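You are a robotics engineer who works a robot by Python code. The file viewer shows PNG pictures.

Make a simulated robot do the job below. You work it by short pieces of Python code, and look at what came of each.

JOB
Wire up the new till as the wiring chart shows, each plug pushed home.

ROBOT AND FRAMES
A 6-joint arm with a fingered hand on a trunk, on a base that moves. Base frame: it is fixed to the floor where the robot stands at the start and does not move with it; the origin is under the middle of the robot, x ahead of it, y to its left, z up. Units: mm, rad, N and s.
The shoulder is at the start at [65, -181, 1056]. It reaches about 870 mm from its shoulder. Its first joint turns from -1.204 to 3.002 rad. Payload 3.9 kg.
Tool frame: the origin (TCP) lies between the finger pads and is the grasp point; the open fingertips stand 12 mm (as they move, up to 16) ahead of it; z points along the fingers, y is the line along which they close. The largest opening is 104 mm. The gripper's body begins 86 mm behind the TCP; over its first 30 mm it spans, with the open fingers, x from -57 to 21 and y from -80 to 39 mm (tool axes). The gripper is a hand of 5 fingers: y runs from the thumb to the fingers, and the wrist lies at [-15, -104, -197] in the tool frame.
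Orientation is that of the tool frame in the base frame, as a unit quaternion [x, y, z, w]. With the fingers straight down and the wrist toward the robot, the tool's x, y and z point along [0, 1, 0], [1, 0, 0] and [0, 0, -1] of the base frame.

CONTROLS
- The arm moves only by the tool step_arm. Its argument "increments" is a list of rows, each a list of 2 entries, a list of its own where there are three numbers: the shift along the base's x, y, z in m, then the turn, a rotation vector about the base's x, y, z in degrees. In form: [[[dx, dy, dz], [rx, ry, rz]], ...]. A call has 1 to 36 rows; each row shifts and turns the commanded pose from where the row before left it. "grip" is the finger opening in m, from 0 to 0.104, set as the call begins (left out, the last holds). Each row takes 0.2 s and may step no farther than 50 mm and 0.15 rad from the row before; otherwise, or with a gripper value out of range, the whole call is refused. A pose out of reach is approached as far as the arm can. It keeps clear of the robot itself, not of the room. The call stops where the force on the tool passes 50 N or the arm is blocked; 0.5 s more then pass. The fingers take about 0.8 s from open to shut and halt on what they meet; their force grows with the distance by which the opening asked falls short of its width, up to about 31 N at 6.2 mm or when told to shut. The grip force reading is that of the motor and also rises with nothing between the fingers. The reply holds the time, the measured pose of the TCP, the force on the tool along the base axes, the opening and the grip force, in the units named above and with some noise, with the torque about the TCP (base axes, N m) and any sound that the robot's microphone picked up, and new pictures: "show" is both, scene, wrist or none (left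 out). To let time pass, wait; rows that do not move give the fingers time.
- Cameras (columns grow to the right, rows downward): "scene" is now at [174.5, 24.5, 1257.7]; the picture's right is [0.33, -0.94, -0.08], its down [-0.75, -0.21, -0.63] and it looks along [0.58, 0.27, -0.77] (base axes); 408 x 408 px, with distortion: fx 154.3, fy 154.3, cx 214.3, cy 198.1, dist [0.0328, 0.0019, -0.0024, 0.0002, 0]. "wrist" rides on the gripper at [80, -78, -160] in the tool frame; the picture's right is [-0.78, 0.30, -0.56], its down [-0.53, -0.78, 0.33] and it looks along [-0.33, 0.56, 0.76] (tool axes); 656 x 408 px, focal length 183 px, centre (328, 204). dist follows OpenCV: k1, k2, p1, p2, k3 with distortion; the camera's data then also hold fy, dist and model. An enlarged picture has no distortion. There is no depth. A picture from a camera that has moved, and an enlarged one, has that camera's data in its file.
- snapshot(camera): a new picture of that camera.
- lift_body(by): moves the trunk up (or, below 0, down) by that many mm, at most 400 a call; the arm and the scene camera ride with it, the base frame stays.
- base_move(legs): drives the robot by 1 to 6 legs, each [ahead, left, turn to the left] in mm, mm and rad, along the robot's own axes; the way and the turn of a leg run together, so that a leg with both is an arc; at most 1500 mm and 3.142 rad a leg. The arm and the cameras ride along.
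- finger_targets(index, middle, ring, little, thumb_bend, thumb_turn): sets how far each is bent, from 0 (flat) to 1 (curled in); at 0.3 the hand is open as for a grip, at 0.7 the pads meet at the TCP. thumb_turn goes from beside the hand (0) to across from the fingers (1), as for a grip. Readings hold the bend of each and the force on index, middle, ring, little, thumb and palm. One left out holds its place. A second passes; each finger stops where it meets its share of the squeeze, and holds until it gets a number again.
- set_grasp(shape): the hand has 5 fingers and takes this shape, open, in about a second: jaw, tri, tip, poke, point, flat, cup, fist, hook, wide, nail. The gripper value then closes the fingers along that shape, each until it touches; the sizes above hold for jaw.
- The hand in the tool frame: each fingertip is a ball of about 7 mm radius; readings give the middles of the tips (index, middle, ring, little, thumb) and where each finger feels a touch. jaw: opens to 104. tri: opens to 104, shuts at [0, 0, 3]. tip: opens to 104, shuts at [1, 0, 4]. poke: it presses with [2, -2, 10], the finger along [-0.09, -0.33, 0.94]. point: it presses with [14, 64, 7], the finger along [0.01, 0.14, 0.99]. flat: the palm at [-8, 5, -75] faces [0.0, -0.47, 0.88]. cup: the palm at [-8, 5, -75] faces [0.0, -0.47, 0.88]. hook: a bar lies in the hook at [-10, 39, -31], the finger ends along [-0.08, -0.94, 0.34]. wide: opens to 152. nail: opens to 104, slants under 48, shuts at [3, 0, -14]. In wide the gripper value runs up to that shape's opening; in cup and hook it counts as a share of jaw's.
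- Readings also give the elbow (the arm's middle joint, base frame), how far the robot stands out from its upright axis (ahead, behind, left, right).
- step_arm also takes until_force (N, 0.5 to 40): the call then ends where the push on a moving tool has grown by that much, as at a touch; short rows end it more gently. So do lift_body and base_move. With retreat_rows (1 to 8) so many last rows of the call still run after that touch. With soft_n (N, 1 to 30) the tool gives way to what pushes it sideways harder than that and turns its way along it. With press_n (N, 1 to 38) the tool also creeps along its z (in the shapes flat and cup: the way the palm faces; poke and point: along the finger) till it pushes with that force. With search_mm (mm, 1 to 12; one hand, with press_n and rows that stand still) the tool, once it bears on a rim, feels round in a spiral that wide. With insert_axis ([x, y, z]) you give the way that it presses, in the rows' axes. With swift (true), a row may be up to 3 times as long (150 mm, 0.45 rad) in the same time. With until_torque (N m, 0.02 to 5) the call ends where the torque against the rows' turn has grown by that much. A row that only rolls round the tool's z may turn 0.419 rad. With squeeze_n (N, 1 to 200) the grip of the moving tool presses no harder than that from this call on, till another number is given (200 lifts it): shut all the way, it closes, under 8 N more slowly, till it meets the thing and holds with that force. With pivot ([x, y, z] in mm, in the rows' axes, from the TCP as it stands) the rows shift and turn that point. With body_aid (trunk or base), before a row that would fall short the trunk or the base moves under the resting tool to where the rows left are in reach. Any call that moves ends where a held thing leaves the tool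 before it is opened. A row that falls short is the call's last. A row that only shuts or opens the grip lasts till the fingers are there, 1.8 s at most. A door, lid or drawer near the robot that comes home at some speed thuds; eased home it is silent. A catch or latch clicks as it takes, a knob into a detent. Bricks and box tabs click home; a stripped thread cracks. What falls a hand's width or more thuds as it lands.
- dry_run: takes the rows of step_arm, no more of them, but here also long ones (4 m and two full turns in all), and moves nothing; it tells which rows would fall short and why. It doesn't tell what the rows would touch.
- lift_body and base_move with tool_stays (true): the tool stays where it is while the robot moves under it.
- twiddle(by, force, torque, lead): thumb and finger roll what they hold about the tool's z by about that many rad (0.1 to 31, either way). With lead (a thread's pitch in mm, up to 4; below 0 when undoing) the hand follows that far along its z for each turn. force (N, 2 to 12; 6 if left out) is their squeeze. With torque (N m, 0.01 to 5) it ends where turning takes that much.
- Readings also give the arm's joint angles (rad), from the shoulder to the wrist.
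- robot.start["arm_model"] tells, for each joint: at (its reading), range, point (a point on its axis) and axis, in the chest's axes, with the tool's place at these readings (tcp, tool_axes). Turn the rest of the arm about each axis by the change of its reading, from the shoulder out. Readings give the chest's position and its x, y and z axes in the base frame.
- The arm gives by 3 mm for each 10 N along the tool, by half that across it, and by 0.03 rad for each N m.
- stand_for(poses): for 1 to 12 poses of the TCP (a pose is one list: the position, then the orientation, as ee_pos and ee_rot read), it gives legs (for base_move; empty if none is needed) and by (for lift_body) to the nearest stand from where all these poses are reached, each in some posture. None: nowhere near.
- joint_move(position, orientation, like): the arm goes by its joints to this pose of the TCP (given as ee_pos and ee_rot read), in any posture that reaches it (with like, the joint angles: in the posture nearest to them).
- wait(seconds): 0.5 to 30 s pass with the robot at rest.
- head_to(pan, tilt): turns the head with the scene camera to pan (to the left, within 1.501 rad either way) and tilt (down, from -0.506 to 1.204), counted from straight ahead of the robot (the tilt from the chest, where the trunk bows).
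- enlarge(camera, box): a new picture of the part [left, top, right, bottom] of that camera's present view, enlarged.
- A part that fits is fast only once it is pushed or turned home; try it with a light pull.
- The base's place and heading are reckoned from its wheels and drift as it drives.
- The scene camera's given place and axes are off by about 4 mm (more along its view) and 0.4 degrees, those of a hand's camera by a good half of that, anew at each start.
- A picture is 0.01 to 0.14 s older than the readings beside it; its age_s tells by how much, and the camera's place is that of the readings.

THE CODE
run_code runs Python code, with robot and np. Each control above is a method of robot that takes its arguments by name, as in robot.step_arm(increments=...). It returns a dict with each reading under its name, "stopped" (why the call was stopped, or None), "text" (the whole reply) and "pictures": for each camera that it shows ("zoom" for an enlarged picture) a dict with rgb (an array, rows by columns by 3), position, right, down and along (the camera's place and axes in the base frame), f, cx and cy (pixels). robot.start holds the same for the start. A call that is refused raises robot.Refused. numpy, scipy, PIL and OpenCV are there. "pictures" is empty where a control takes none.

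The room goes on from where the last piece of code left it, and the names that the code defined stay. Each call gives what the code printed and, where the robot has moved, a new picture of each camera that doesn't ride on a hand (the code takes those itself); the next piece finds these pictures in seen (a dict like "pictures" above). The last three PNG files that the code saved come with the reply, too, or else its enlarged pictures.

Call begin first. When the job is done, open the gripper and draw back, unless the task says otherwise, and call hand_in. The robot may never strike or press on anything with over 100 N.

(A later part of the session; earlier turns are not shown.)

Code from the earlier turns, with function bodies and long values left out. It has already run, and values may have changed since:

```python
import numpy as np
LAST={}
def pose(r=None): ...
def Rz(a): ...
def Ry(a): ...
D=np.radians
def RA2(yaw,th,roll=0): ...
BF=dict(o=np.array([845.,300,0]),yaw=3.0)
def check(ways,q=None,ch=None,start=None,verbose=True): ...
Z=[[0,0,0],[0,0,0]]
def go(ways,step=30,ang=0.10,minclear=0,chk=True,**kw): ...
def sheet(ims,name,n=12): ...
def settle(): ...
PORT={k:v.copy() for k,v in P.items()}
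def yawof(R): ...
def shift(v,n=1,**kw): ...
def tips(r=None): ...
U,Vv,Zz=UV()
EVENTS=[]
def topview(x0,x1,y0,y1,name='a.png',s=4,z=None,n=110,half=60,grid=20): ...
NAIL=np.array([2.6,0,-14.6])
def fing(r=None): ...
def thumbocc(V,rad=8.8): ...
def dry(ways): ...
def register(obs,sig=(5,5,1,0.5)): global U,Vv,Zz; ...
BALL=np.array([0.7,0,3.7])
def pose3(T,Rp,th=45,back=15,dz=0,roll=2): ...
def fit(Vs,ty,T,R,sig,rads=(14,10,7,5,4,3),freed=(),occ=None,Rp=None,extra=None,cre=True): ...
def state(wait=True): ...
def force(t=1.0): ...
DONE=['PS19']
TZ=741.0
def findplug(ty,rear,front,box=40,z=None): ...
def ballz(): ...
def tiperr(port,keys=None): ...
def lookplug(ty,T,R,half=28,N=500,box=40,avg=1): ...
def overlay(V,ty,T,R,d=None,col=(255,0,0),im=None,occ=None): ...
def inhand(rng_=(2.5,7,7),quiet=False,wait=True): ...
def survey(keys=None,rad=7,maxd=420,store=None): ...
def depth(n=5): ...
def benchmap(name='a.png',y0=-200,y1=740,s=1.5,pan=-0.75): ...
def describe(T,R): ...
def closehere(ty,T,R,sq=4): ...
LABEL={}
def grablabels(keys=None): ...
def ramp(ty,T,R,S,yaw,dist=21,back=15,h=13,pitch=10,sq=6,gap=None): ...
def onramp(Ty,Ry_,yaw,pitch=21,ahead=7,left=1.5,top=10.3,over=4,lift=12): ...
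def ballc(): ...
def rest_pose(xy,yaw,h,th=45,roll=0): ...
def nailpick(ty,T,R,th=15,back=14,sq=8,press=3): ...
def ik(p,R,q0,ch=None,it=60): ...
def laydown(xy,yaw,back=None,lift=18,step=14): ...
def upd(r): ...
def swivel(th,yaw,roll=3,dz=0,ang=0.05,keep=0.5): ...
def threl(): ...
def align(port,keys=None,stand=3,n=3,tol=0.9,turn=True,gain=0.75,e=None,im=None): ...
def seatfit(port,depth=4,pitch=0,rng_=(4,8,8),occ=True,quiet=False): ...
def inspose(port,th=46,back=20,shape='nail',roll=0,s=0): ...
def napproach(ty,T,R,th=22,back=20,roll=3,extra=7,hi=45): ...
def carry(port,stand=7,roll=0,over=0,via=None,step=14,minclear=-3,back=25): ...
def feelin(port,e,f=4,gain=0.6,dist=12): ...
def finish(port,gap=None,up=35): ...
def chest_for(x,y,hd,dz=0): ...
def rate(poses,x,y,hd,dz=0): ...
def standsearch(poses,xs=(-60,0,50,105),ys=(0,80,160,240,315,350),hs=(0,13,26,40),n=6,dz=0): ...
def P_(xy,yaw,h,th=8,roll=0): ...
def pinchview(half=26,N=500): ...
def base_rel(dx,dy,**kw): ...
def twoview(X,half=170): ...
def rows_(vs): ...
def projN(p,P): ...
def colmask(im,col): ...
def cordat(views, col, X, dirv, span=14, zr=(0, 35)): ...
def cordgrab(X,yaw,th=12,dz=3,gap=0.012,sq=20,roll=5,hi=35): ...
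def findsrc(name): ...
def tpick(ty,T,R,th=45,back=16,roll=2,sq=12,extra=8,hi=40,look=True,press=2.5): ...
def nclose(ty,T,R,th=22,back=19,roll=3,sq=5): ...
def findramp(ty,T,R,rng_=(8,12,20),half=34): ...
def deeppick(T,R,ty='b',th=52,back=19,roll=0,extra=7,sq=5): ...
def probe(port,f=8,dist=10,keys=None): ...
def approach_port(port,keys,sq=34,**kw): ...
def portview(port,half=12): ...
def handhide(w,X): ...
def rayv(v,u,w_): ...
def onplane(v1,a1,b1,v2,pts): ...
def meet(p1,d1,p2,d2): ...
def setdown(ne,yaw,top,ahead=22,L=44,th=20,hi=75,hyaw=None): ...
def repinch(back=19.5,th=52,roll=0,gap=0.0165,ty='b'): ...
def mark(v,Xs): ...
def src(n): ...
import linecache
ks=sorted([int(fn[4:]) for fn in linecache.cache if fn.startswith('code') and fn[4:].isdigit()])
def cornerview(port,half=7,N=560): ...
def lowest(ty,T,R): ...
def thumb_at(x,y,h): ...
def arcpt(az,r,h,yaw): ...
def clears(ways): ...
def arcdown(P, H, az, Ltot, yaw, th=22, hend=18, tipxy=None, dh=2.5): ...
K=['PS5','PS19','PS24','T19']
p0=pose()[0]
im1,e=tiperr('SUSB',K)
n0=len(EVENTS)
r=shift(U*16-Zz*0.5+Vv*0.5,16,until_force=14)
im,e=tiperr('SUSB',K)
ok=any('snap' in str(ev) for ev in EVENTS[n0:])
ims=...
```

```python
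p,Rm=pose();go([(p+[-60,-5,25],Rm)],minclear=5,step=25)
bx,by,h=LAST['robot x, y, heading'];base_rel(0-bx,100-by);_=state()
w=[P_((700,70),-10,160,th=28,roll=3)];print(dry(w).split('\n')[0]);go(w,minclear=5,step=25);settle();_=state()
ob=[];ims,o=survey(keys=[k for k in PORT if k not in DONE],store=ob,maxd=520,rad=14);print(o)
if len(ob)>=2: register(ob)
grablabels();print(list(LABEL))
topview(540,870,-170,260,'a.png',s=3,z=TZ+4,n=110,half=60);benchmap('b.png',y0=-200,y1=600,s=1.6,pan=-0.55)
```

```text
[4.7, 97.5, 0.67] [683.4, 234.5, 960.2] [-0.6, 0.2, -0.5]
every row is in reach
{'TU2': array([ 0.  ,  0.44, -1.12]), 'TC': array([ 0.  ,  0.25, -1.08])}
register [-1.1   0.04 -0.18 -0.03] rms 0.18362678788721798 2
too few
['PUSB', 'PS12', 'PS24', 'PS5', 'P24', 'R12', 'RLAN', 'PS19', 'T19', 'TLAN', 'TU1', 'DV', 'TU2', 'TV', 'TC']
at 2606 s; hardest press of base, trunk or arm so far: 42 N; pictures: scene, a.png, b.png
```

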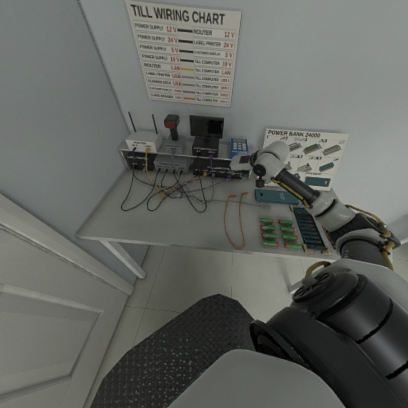

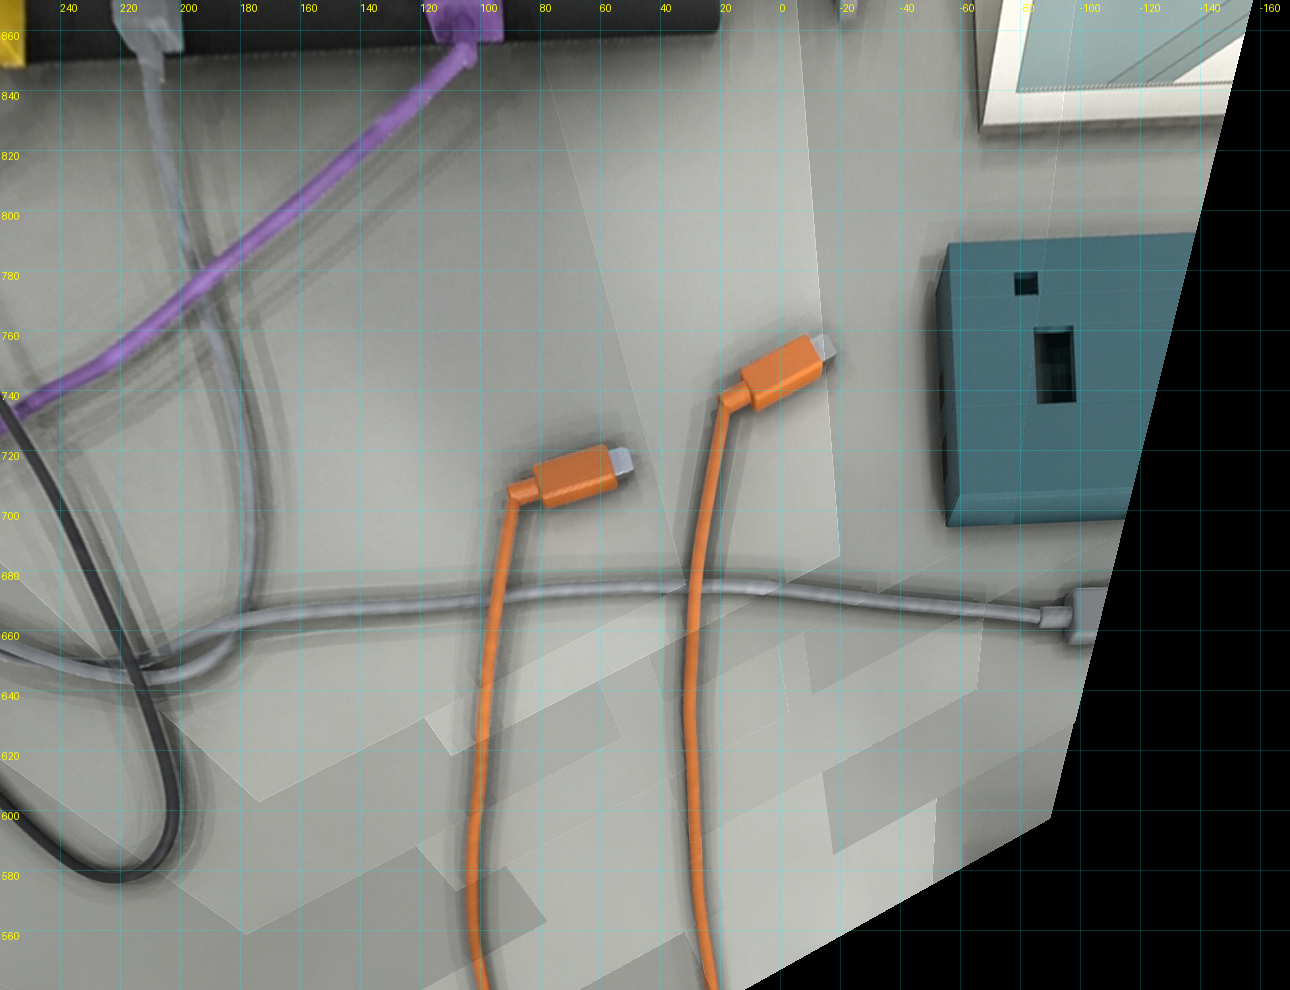

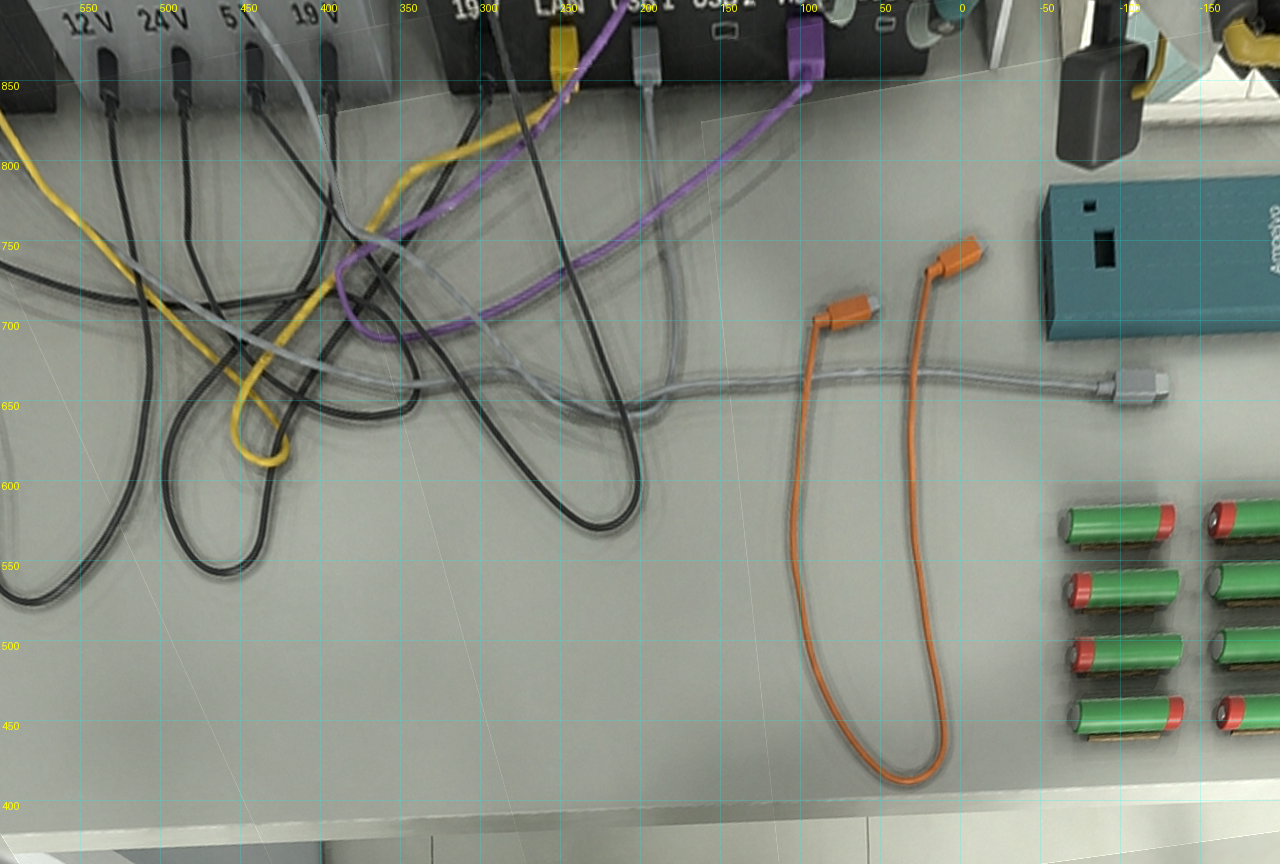

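```python
T,R,im=findplug('c',(708,81),(714,56));describe(T,R)
upd(robot.step_arm(increments=[Z],grip=0.020))
pk=pose3(T,R,th=47,back=16,roll=2);wy=[(pk[0]+[0,0,60],pk[1]),pk]
print(dry(wy).split('\n')[0]);print(check(wy,verbose=False));print(clears(wy))
for port in('TC','CR'): print(port,rate([inspose(port,th=47,back=15,shape='tip')],5,97,38.4)[0])
o=standsearch([pk,inspose('TC',th=47,back=15,shape='tip')],xs=(-30,5,40,75),ys=(50,100,150),hs=(38,),n=0);print([(float(a),b,c,d) for a,b,c,d in o[:8]])
sheet([im],'a.png')
```

```text
plug [715.47  56.17 744.5 ] yaw -73.0 [ 0.17  0.24 -0.06 -0.   -0.    0.06]
plug [715.47  56.17 744.5 ] ypr [-72.98  -0.17  -0.15] axis height front/mid/rear [3.5, 3.5, 3.4]
every row is in reach
((8.9, 'hand8', 'table'), np.float64(0.5656528506101157), array([ 0.48,  0.16,  0.  ,  1.21, -0.8 , -1.16,  0.24]))
{'table': (8.9, 'hand8')}
TC 0.5847449985134402
CR 0.7724828816695315
[]
[(0.26, 5, 150, 38), (0.23, 40, 150, 38), (0.2, 75, 150, 38), (0.16, 5, 100, 38), (0.12, 40, 100, 38), (0.11, -30, 100, 38), (0.11, -30, 50, 38), (0.08, 75, 100, 38)]
at 2606 s; hardest press of base, trunk or arm so far: 42 N; pictures: scene, a.png
```

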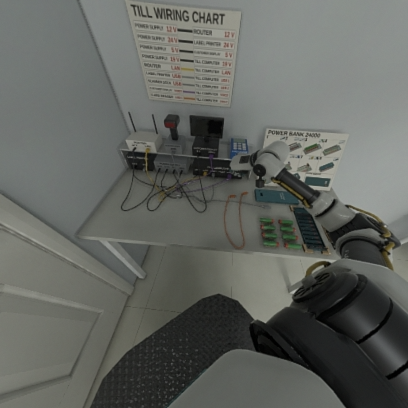

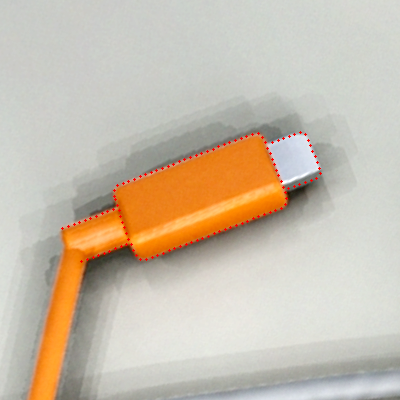

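```python
go(wy[:1],minclear=5,step=20,ang=0.09)
im0=tpick('c',T,R,th=47,back=16,roll=1,sq=10,press=6,hi=35)
shift([0,0,6],2,hold=1);fing();d=depth(2);im1,V=inhand(rng_=(3,6,8));print(threl())
sheet([im0,im1],'a.png')
```

```text
plug [715.56  56.39 743.59] ypr [-72.14   1.11  -1.73] axis height front/mid/rear [2.6, 2.9, 3.1]
t 2616.1 gap 2.2 gf 9.8 ff [14.1, 0.0, 0.0, 0.1, 9.6, 0.0] tips [[0.8, 11.3, 5.7], [-0.7, -9.8, 2.3]] touch [0.8, 7.7, 6.8] [1.1, -6.3, 4.8]
balls [5.3, 8.1]
t 2617.3 gap 0.9 gf 10.2 ff [0.0, 0.0, 0.0, 0.1, 0.1, 0.1] tips [[2.5, 3.1, 2.7], [-3.4, -2.5, 1.7]] touch None None
no touch
in hand: score 0.25 pinch [-14.77  -1.16   1.42] ypr [-75.26   0.39  -1.28] moved [-0.6 -3.3 -1.3 -3.1  1.5]
46.49550113444324
at 2619 s; hardest press of base, trunk or arm so far: 42 N; pictures: scene, a.png
```

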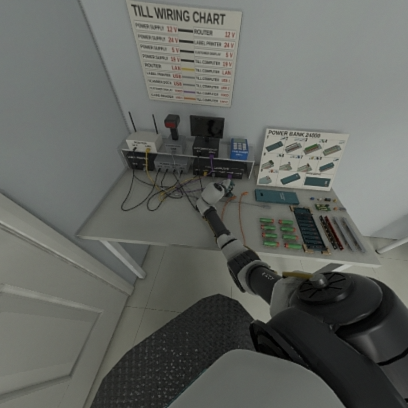

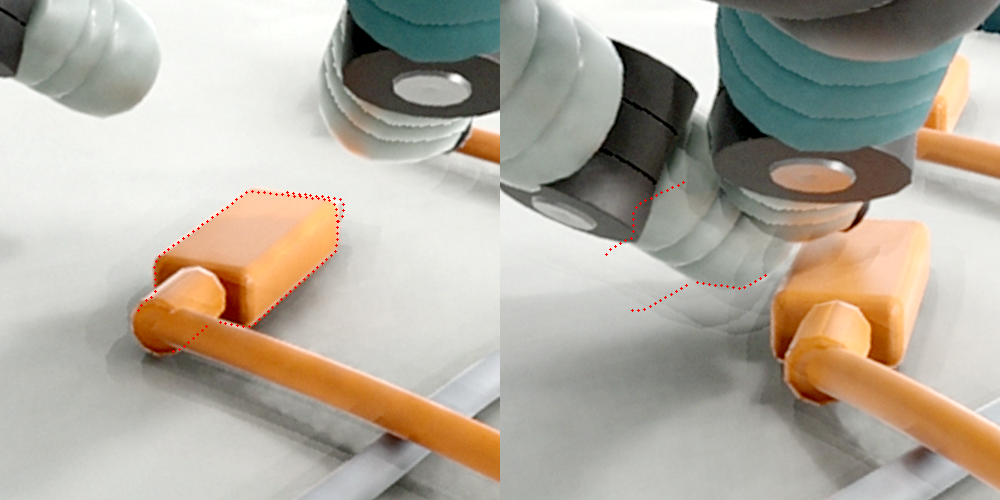

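```python
shift([0,0,20],2);upd(robot.set_grasp(shape='nail'));upd(robot.step_arm(increments=[Z],grip=0.012))
go([P_((680,90),-40,70,th=24,roll=5),P_((650,98),-5,70,th=20,roll=5)],minclear=5,step=20,ang=0.09);settle();_=state()
topview(600,780,-30,160,'a.png',s=4.5,z=TZ+4);None
```

```text
>> 2619.5 stopped in row 1: the held thing left the tool; the commanded pose is now the measured one {}
at 2627 s; hardest press of base, trunk or arm so far: 42 N; pictures: scene, a.png
```

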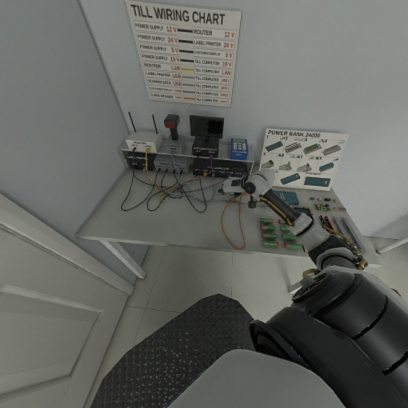

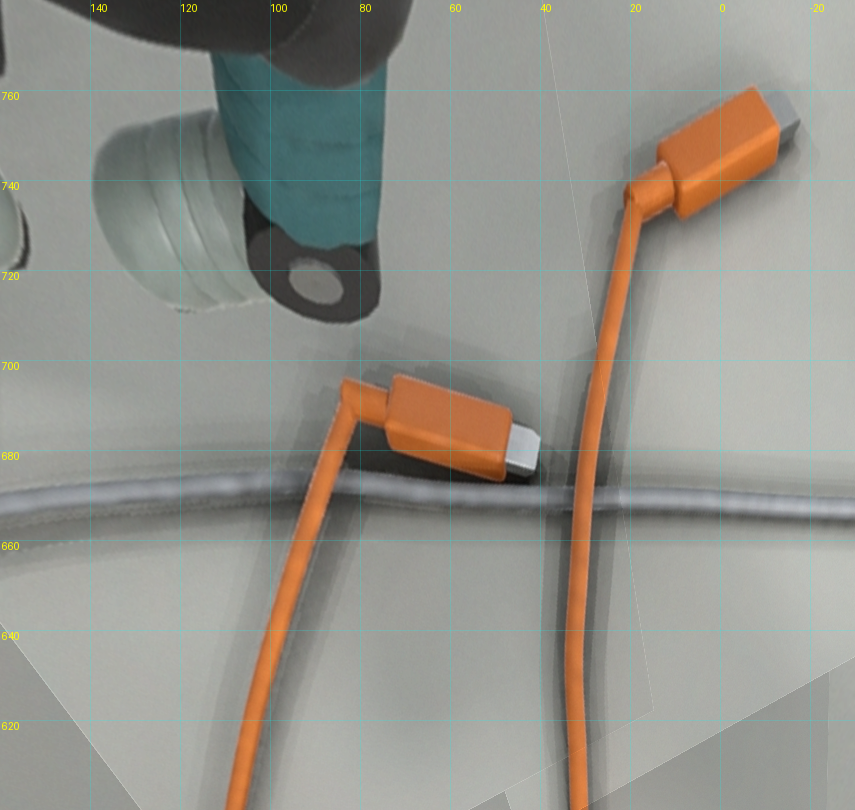

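```python
im=cordgrab(np.array([653,96,TZ+5.]),-14,th=20,dz=2.5,gap=0.011)
shift([0,0,8],2,hold=1);_=state();fing();tp=tips();a=pinchview(50)
if tp[0][1]-tp[1][1]>10.5:
    w=[P_((680,118),-10,17,th=20,roll=5),P_((715,122),-5,16,th=20,roll=5),P_((665,115),-3,16,th=20,roll=5),P_((645,113),-3,15,th=20,roll=5)];print(dry(w).split('\n')[0])
    go(w,step=5,minclear=3,until_force=2.5);settle();_=state()
twoview([690,100,TZ+5],70);sheet([im,a],'b.png')
```

```text
>> 2632.6 stopped in row 9: the force on the tool changed by as much as was asked; the commanded pos {}
t 2637.5 gap 0.0 gf 8.2 ff [0.2, 0.0, 0.0, 0.1, 0.0, 0.0] tips [[4.0, 4.7, -13.0], [2.7, -9.4, -15.4]] touch None None
t 2639.0 gap 0.0 gf 8.7 ff [0.0, 0.0, 0.1, 0.0, 0.0, 0.1] tips [[4.0, 4.7, -13.0], [2.7, -9.4, -15.4]] touch None None
every row is in reach
at 2647 s; hardest press of base, trunk or arm so far: 42 N; pictures: scene, a.png, b.png
```

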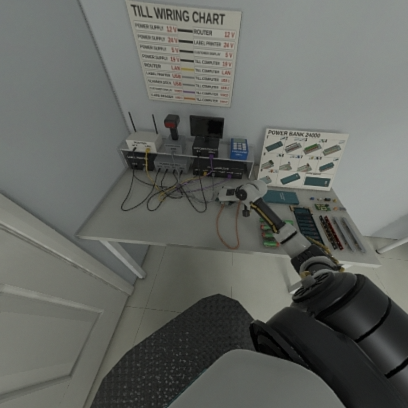

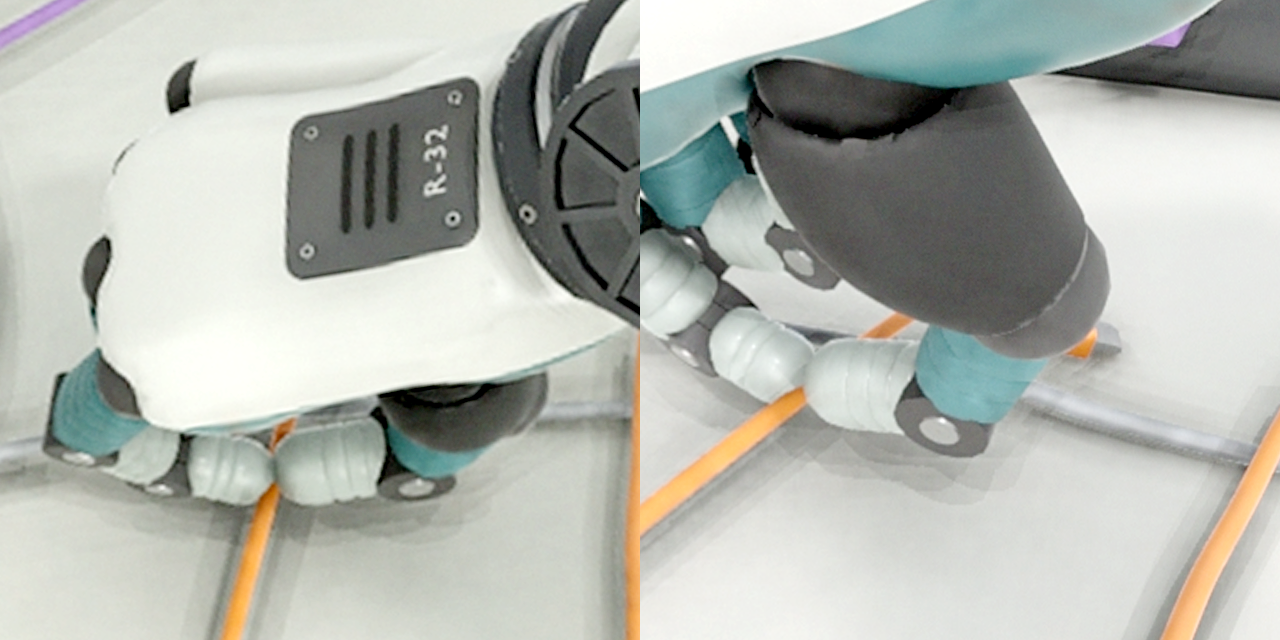

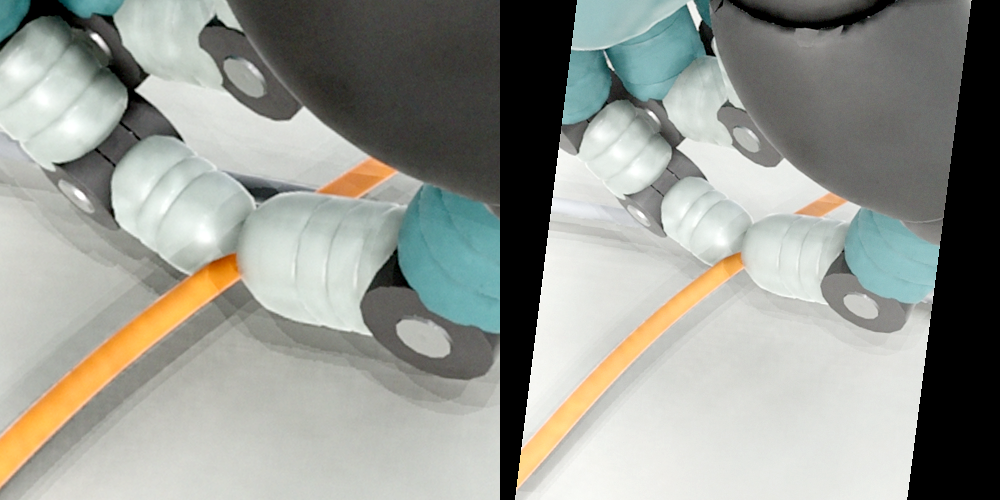

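```python
go([P_((633,112),-3,14,th=20,roll=5),P_((632,112),-3,11,th=20,roll=5)],step=3,minclear=2,until_force=2.0)
upd(robot.step_arm(increments=[Z]*3,grip=0.011));shift([0,0,30],4)
upd(robot.set_grasp(shape='tip'));upd(robot.step_arm(increments=[Z],grip=0.019))
go(P_((675,100),-25,70,th=40,roll=2),minclear=5,step=15);settle();_=state()
topview(620,760,20,170,'a.png',s=5.5,z=TZ+5);None
```

```text
at 2657 s; hardest press of base, trunk or arm so far: 42 N; pictures: scene, a.png
```

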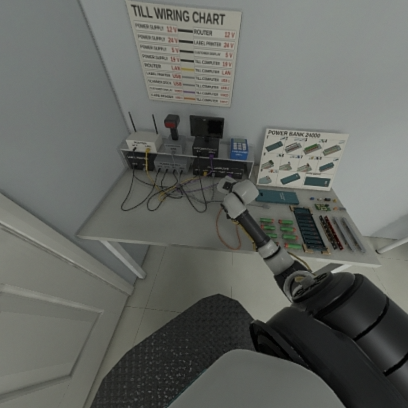

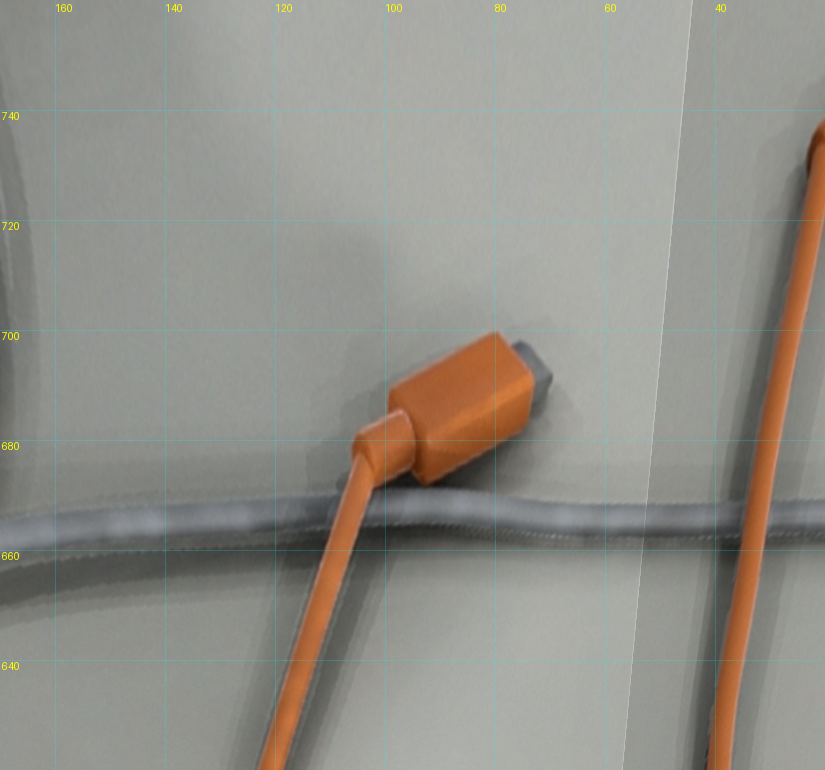

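```python
T,R,im=findramp('c',np.array([691,76,TZ+3.6]),Rz(D(-58))@Ry(D(6)),rng_=(6,10,12))
sheet([im],'a.png')
```

```text
score 0.93 [ 1.3 -0.5  2.2  7.3 -1.3]
plug [693.26  76.77 744.41] ypr [-50.15   8.47   0.15] axis height front/mid/rear [3.4, 5.6, 7.2]
at 2657 s; hardest press of base, trunk or arm so far: 42 N; pictures: a.png
```

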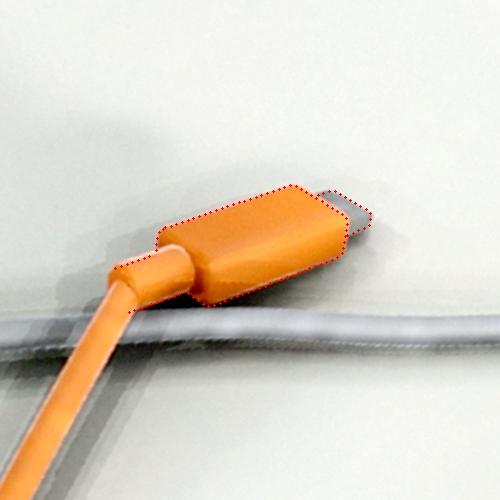

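```python
upd(robot.step_arm(increments=[Z]*2,grip=0.0165));Rl=Rz(D(yawof(R)));Tl=np.r_[T[:2],TZ]
Rg=Rl@RA2(0,47-8,4.5)
def mid_at(x,y,h): return (Tl+Rl@np.array([x,y,h])-Rg@tips().mean(0),Rg)
w=[mid_at(-8,0,45),mid_at(-4,0,24)];print(dry(w+[mid_at(-15,0,7)]).split('\n')[0]);print(clears(w+[mid_at(-15,0,7)]))
go(w,minclear=3,step=14,ang=0.08);settle();_=state()
V=lookplug('c',T,R);T,R,_,x=fit(V,'c',T,R,[1.5,2,.5,.02,.02,.05],occ=thumbocc(V));describe(T,R);Tl=np.r_[T[:2],TZ];im0=overlay(V,'c',T,R)
go([mid_at(-4,0.5,8.5)],minclear=-3,step=3,until_force=1.5);_=state();print(ballz())
go([mid_at(-15.5,0.3,8)],minclear=-3,step=2,until_force=2);_=state();print(ballz())
shift([0,0,-5],6,until_force=3);_=state();print(ballz());b=pinchview(30)
p,Rm=pose();print(R.T@(p+Rm@tips().mean(0)-T))
sheet([im0,b],'a.png')
```

```text
every row is in reach
{'table': (13.0, 'hand8')}
plug [692.56  76.27 744.38] ypr [-49.65   9.03  -1.01] axis height front/mid/rear [3.4, 5.7, 7.4]
[9.5, 8.7]
[9.0, 8.8]
  >> 2666.4 stopped in row 5: the force on the tool changed by as much as was asked; the commanded pos {}
[9.5, 9.3]
[-17.75   1.58   3.32]
at 2667 s; hardest press of base, trunk or arm so far: 42 N; pictures: scene, a.png
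```

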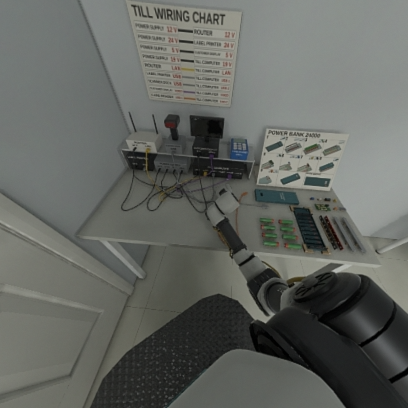

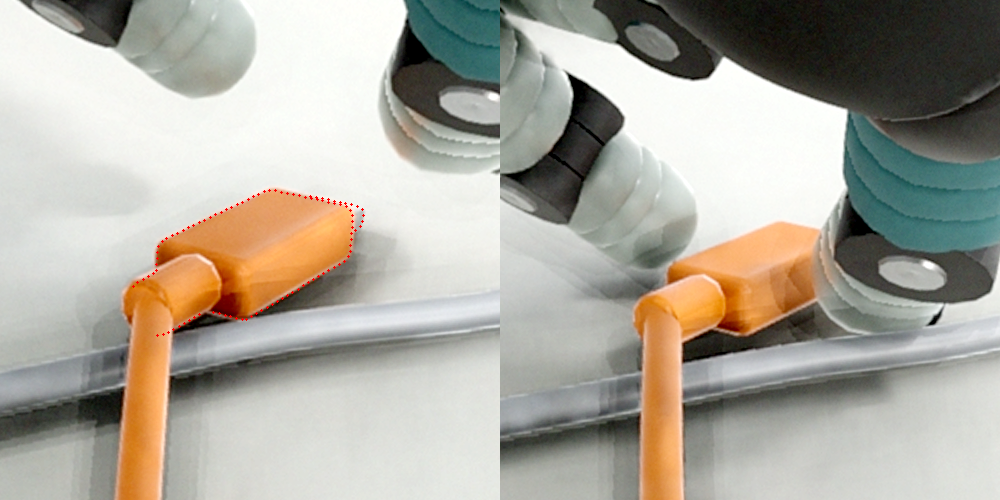

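```python
shift([0,0,1],1);shift(Rl[:,0]*3.5+Rl[:,1]*0.0,3)
shift([0,0,-7],8,until_force=3.5);_=state();print(ballz());b=pinchview(30)
p,Rm=pose();print(R.T@(p+Rm@tips().mean(0)-T));fing()
sheet([b],'a.png')
```

```text
>> 2670.1 stopped in row 5: the force on the tool changed by as much as was asked; the commanded pos {}
[8.0, 6.8]
[-13.42   0.85   1.96]
t 2670.6 gap 15.4 gf 0.0 ff [0.0, 0.0, 0.1, 0.0, 2.3, 0.0] tips [[0.5, 16.2, 5.0], [0.0, -16.1, 3.6]] touch None [2.3, -19.0, 12.0]
at 2671 s; hardest press of base, trunk or arm so far: 42 N; pictures: scene, a.png
```

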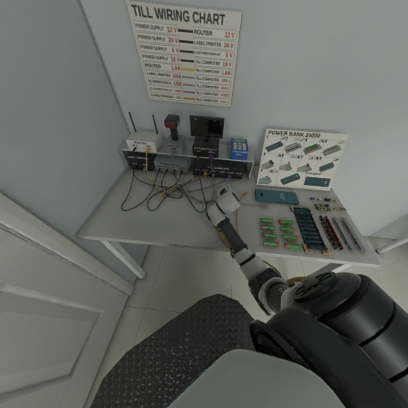

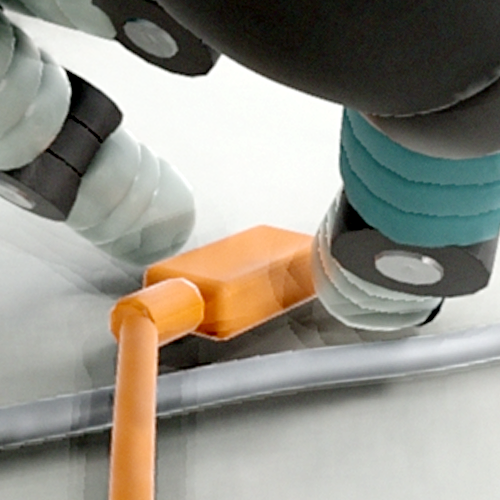

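```python
shift([0,0,-1],1)
closehere('c',T,R,sq=7);print(ballz());shift([0,0,6],3,hold=1);fing();d=depth(2);im1,V=inhand(rng_=(3,6,8));print(threl())
sheet([im1],'a.png')
```

```text
t 2672.5 gap 7.0 gf 3.2 ff [3.2, 0.0, 0.0, 0.0, 4.1, 0.0] tips [[0.7, 9.8, 3.7], [-0.9, -12.8, 3.2]] touch [2.9, 3.8, 5.0] [1.7, -9.3, 7.3]
[7.9, 7.5]
t 2673.8 gap 7.4 gf 3.7 ff [0.8, 0.0, 0.0, 0.1, 0.8, 0.1] tips [[2.1, 5.3, 2.6], [1.4, -9.5, 1.9]] touch [4.0, 1.0, 5.6] [2.7, -2.2, 4.4]
touch [[3.5, 0.9, 5.2], [2.0, -1.9, 3.7]] depth [2.56 2.49] mean 2.52 gf 5.3
in hand: score 0.37 pinch [-16.08   0.36  -0.58] ypr [-54.54   3.15  -8.84] moved [ 0.4 -1.7 -4.  -4.6 -5.3]
41.78153292942893
at 2675 s; hardest press of base, trunk or arm so far: 42 N; pictures: scene, a.png
```

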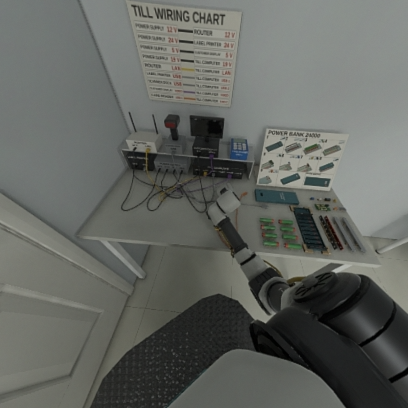

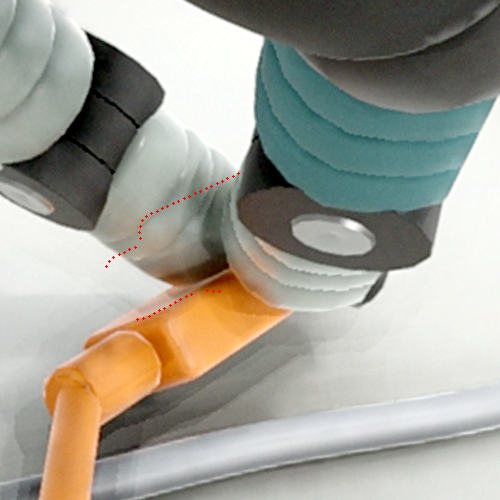

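```python
shift([0,0,-4],2,until_force=1.0);upd(robot.step_arm(increments=[Z]*3,grip=0.018));shift([0,0,30],3)
upd(robot.set_grasp(shape='nail'));upd(robot.step_arm(increments=[Z],grip=0.022))
go(P_((680,95),-40,70,th=36,roll=4),minclear=5,step=15);settle();_=state()
topview(620,760,20,170,'a.png',s=5.5,z=TZ+5)
import re as _re
names=set()
for k in ks+list(range(286,420)):
    ent=linecache.cache.get('code%d'%k)
    if ent:
        t=''.join(ent[2])
        for m in _re.finditer(r'^def (\w+)\(',t,_re.M): names.add(m.group(1))
print(sorted(names))
```

```text
>> 2676.3 stopped in row 2: the force on the tool changed by as much as was asked; the commanded pos {}
['P_', 'RA1', 'RA2', 'Rx', 'Ry', 'Rz', 'T2', 'UV', 'aim', 'align', 'allrows', 'approach', 'approach_port', 'arcdown', 'arcpt', 'ballc', 'ballrest', 'ballz', 'base_rel', 'base_to', 'bdist', 'benchmap', 'brief', 'camR', 'carry', 'check', 'chest', 'chest_at', 'chest_for', 'clear', 'clears', 'closehere', 'closeon', 'colmask', 'contour', 'cordat', 'cordgrab', 'cornerview', 'corr', 'cpts', 'creases', 'creasesearch', 'cyl', 'deeppick', 'depth', 'describe', 'detect', 'dry', 'edgesearch', 'enh', 'faceview', 'feel', 'feelin', 'findplug', 'findramp', 'findsrc', 'fing', 'finish', 'fit', 'fit2', 'fk', 'fkc', 'force', 'frB', 'gam', 'go', 'go_tip', 'goto', 'grablabels', 'grads', 'grasp_pose', 'gridimg', 'gsearch', 'hand_for', 'handhide', 'held', 'ik', 'ikall', 'inhand', 'inspose', 'interp', 'labimg', 'labpatch', 'landmarks', 'laydown', 'level_R', 'localfix', 'lookplug', 'lowest', 'margin', 'mark', 'matchlabel', 'meet', 'meta', 'mid_at', 'nailpick', 'napproach', 'nclose', 'near', 'onplane', 'onramp', 'onz', 'ortho', 'over', 'overlay', 'parts', 'pinch_report', 'pinchview', 'planeimg', 'plug_target_R', 'poke', 'porterr', 'portview',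 'pose', 'pose3', 'prep', 'probe', 'proj', 'projN', 'pushhome', 'putdown', 'quat', 'ramp', 'rate', 'ray', 'rayv', 'rbox', 'recenter', 'register', 'release', 'repinch', 'resid', 'rest_pose', 'rodr', 'rows_', 'rows_to', 'rv', 'save', 'seatfit', 'seatview', 'segdist', 'setdown', 'settle', 'settouch', 'sheet', 'shift', 'sight', 'slide_ray', 'snap', 'spheres', 'src', 'standsearch', 'state', 'straighten', 'survey', 'swivel', 'tablefit', 'threl', 'thumb_at', 'thumbocc', 'tiperr', 'tips', 'tipw', 'toB', 'topview', 'tpick', 'tri', 'twoview', 'unload', 'unpack', 'unroll', 'upd', 'virt', 'yawof', 'zoom', 'zoomat']
at 2684 s; hardest press of base, trunk or arm so far: 42 N; pictures: scene, a.png
```

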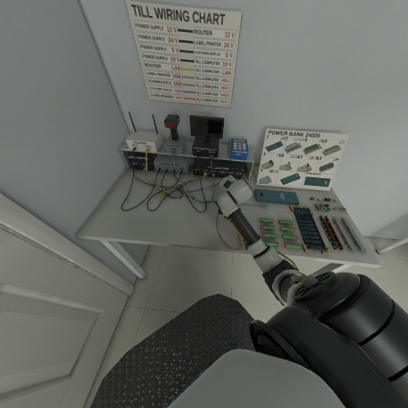

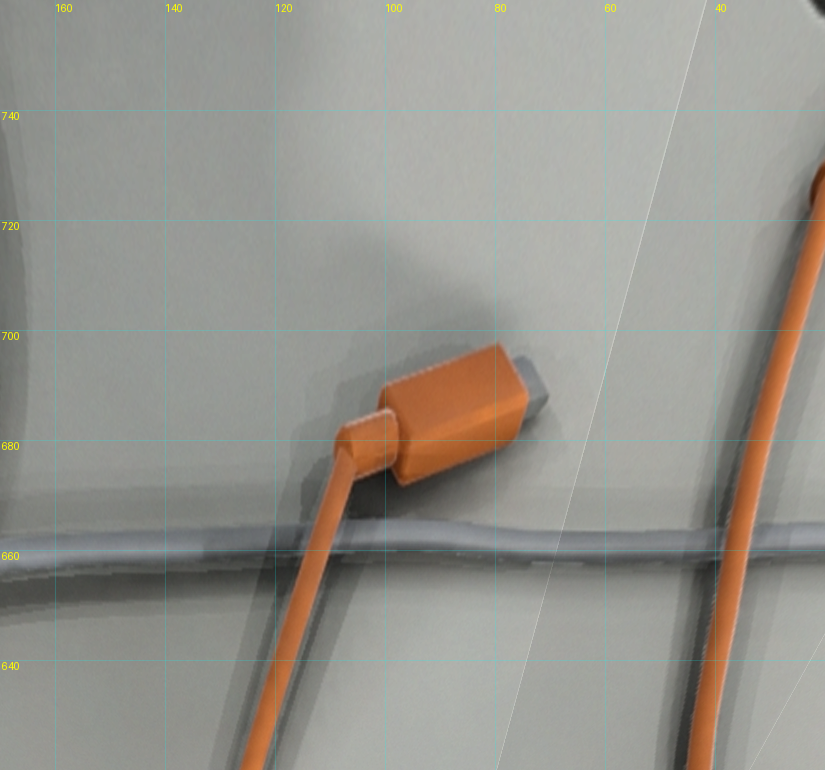

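```python
for n in ['nailpick','napproach','nclose','ballc','putdown','onramp','ramp']: src(n)
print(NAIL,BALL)
T,R,im=findramp('c',np.array([690,77,TZ+3.6]),Rz(D(-57))@Ry(D(7)),rng_=(6,10,12))
sheet([im],'a.png')
```

```text
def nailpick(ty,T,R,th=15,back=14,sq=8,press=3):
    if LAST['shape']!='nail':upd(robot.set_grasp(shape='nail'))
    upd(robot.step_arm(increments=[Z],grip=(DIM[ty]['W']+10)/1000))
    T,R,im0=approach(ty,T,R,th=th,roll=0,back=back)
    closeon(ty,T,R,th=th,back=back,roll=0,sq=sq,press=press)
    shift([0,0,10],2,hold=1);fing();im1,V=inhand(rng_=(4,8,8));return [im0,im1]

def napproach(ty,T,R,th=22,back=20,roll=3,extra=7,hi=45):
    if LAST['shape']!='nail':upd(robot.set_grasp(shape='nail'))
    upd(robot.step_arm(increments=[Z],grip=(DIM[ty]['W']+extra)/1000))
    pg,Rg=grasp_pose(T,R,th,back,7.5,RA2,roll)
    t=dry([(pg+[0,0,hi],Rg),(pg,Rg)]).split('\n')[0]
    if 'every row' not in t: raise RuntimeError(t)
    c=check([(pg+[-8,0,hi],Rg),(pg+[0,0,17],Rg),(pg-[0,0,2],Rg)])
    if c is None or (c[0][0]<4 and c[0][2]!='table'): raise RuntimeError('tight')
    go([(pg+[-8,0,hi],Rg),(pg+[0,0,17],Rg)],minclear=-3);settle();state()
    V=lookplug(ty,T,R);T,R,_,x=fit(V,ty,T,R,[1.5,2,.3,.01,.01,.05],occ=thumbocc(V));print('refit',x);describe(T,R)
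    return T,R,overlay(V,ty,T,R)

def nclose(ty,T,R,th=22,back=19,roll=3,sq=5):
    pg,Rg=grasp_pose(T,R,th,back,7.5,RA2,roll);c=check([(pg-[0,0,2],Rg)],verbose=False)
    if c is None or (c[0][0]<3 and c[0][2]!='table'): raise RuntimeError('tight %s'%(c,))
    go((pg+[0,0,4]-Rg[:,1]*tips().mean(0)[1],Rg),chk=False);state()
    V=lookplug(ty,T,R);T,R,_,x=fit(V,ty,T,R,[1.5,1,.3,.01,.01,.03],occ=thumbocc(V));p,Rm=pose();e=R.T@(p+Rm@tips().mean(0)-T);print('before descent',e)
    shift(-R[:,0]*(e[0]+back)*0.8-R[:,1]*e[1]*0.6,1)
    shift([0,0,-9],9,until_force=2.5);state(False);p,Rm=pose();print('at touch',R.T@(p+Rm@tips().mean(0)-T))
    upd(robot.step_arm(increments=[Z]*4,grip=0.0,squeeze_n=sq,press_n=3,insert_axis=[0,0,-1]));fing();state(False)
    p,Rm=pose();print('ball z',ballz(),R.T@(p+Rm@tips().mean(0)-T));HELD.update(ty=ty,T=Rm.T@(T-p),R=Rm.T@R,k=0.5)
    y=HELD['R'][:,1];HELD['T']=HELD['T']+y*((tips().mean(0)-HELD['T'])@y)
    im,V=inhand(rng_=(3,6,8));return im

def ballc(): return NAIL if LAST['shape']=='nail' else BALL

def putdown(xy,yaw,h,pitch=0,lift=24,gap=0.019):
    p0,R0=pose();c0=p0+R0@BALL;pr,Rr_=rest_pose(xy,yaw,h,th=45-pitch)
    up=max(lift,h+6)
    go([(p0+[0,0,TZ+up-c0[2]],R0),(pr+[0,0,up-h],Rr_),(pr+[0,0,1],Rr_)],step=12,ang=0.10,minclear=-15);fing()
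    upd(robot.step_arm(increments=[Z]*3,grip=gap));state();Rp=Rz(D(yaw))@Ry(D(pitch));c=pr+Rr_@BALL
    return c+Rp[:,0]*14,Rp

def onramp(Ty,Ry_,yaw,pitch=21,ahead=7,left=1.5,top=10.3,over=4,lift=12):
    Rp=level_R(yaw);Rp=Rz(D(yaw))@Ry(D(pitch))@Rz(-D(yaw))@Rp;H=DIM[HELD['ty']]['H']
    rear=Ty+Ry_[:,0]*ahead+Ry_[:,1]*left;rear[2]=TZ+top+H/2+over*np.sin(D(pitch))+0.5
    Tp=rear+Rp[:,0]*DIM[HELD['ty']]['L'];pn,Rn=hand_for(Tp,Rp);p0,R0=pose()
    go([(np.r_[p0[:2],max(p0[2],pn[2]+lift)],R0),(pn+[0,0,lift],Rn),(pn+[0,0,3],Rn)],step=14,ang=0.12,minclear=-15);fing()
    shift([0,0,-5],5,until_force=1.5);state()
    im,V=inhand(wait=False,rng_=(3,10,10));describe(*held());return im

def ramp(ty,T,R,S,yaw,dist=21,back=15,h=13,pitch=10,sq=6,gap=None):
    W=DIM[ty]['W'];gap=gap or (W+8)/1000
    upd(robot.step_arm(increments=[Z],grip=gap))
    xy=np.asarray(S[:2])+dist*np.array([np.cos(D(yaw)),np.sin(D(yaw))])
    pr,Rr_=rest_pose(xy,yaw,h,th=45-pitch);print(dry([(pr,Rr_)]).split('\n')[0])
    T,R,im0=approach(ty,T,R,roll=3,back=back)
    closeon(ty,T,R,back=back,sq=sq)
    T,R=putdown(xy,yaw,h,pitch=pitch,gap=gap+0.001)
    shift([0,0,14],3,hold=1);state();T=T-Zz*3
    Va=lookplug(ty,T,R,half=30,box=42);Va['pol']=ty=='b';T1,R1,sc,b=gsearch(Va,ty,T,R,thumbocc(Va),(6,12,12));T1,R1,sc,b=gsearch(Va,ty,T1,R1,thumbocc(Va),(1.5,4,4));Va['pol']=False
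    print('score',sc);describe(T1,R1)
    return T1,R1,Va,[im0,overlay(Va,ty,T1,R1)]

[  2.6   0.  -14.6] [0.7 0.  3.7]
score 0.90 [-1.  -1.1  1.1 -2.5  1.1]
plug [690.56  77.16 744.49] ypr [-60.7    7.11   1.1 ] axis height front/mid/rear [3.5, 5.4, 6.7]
at 2684 s; hardest press of base, trunk or arm so far: 42 N; pictures: a.png
```

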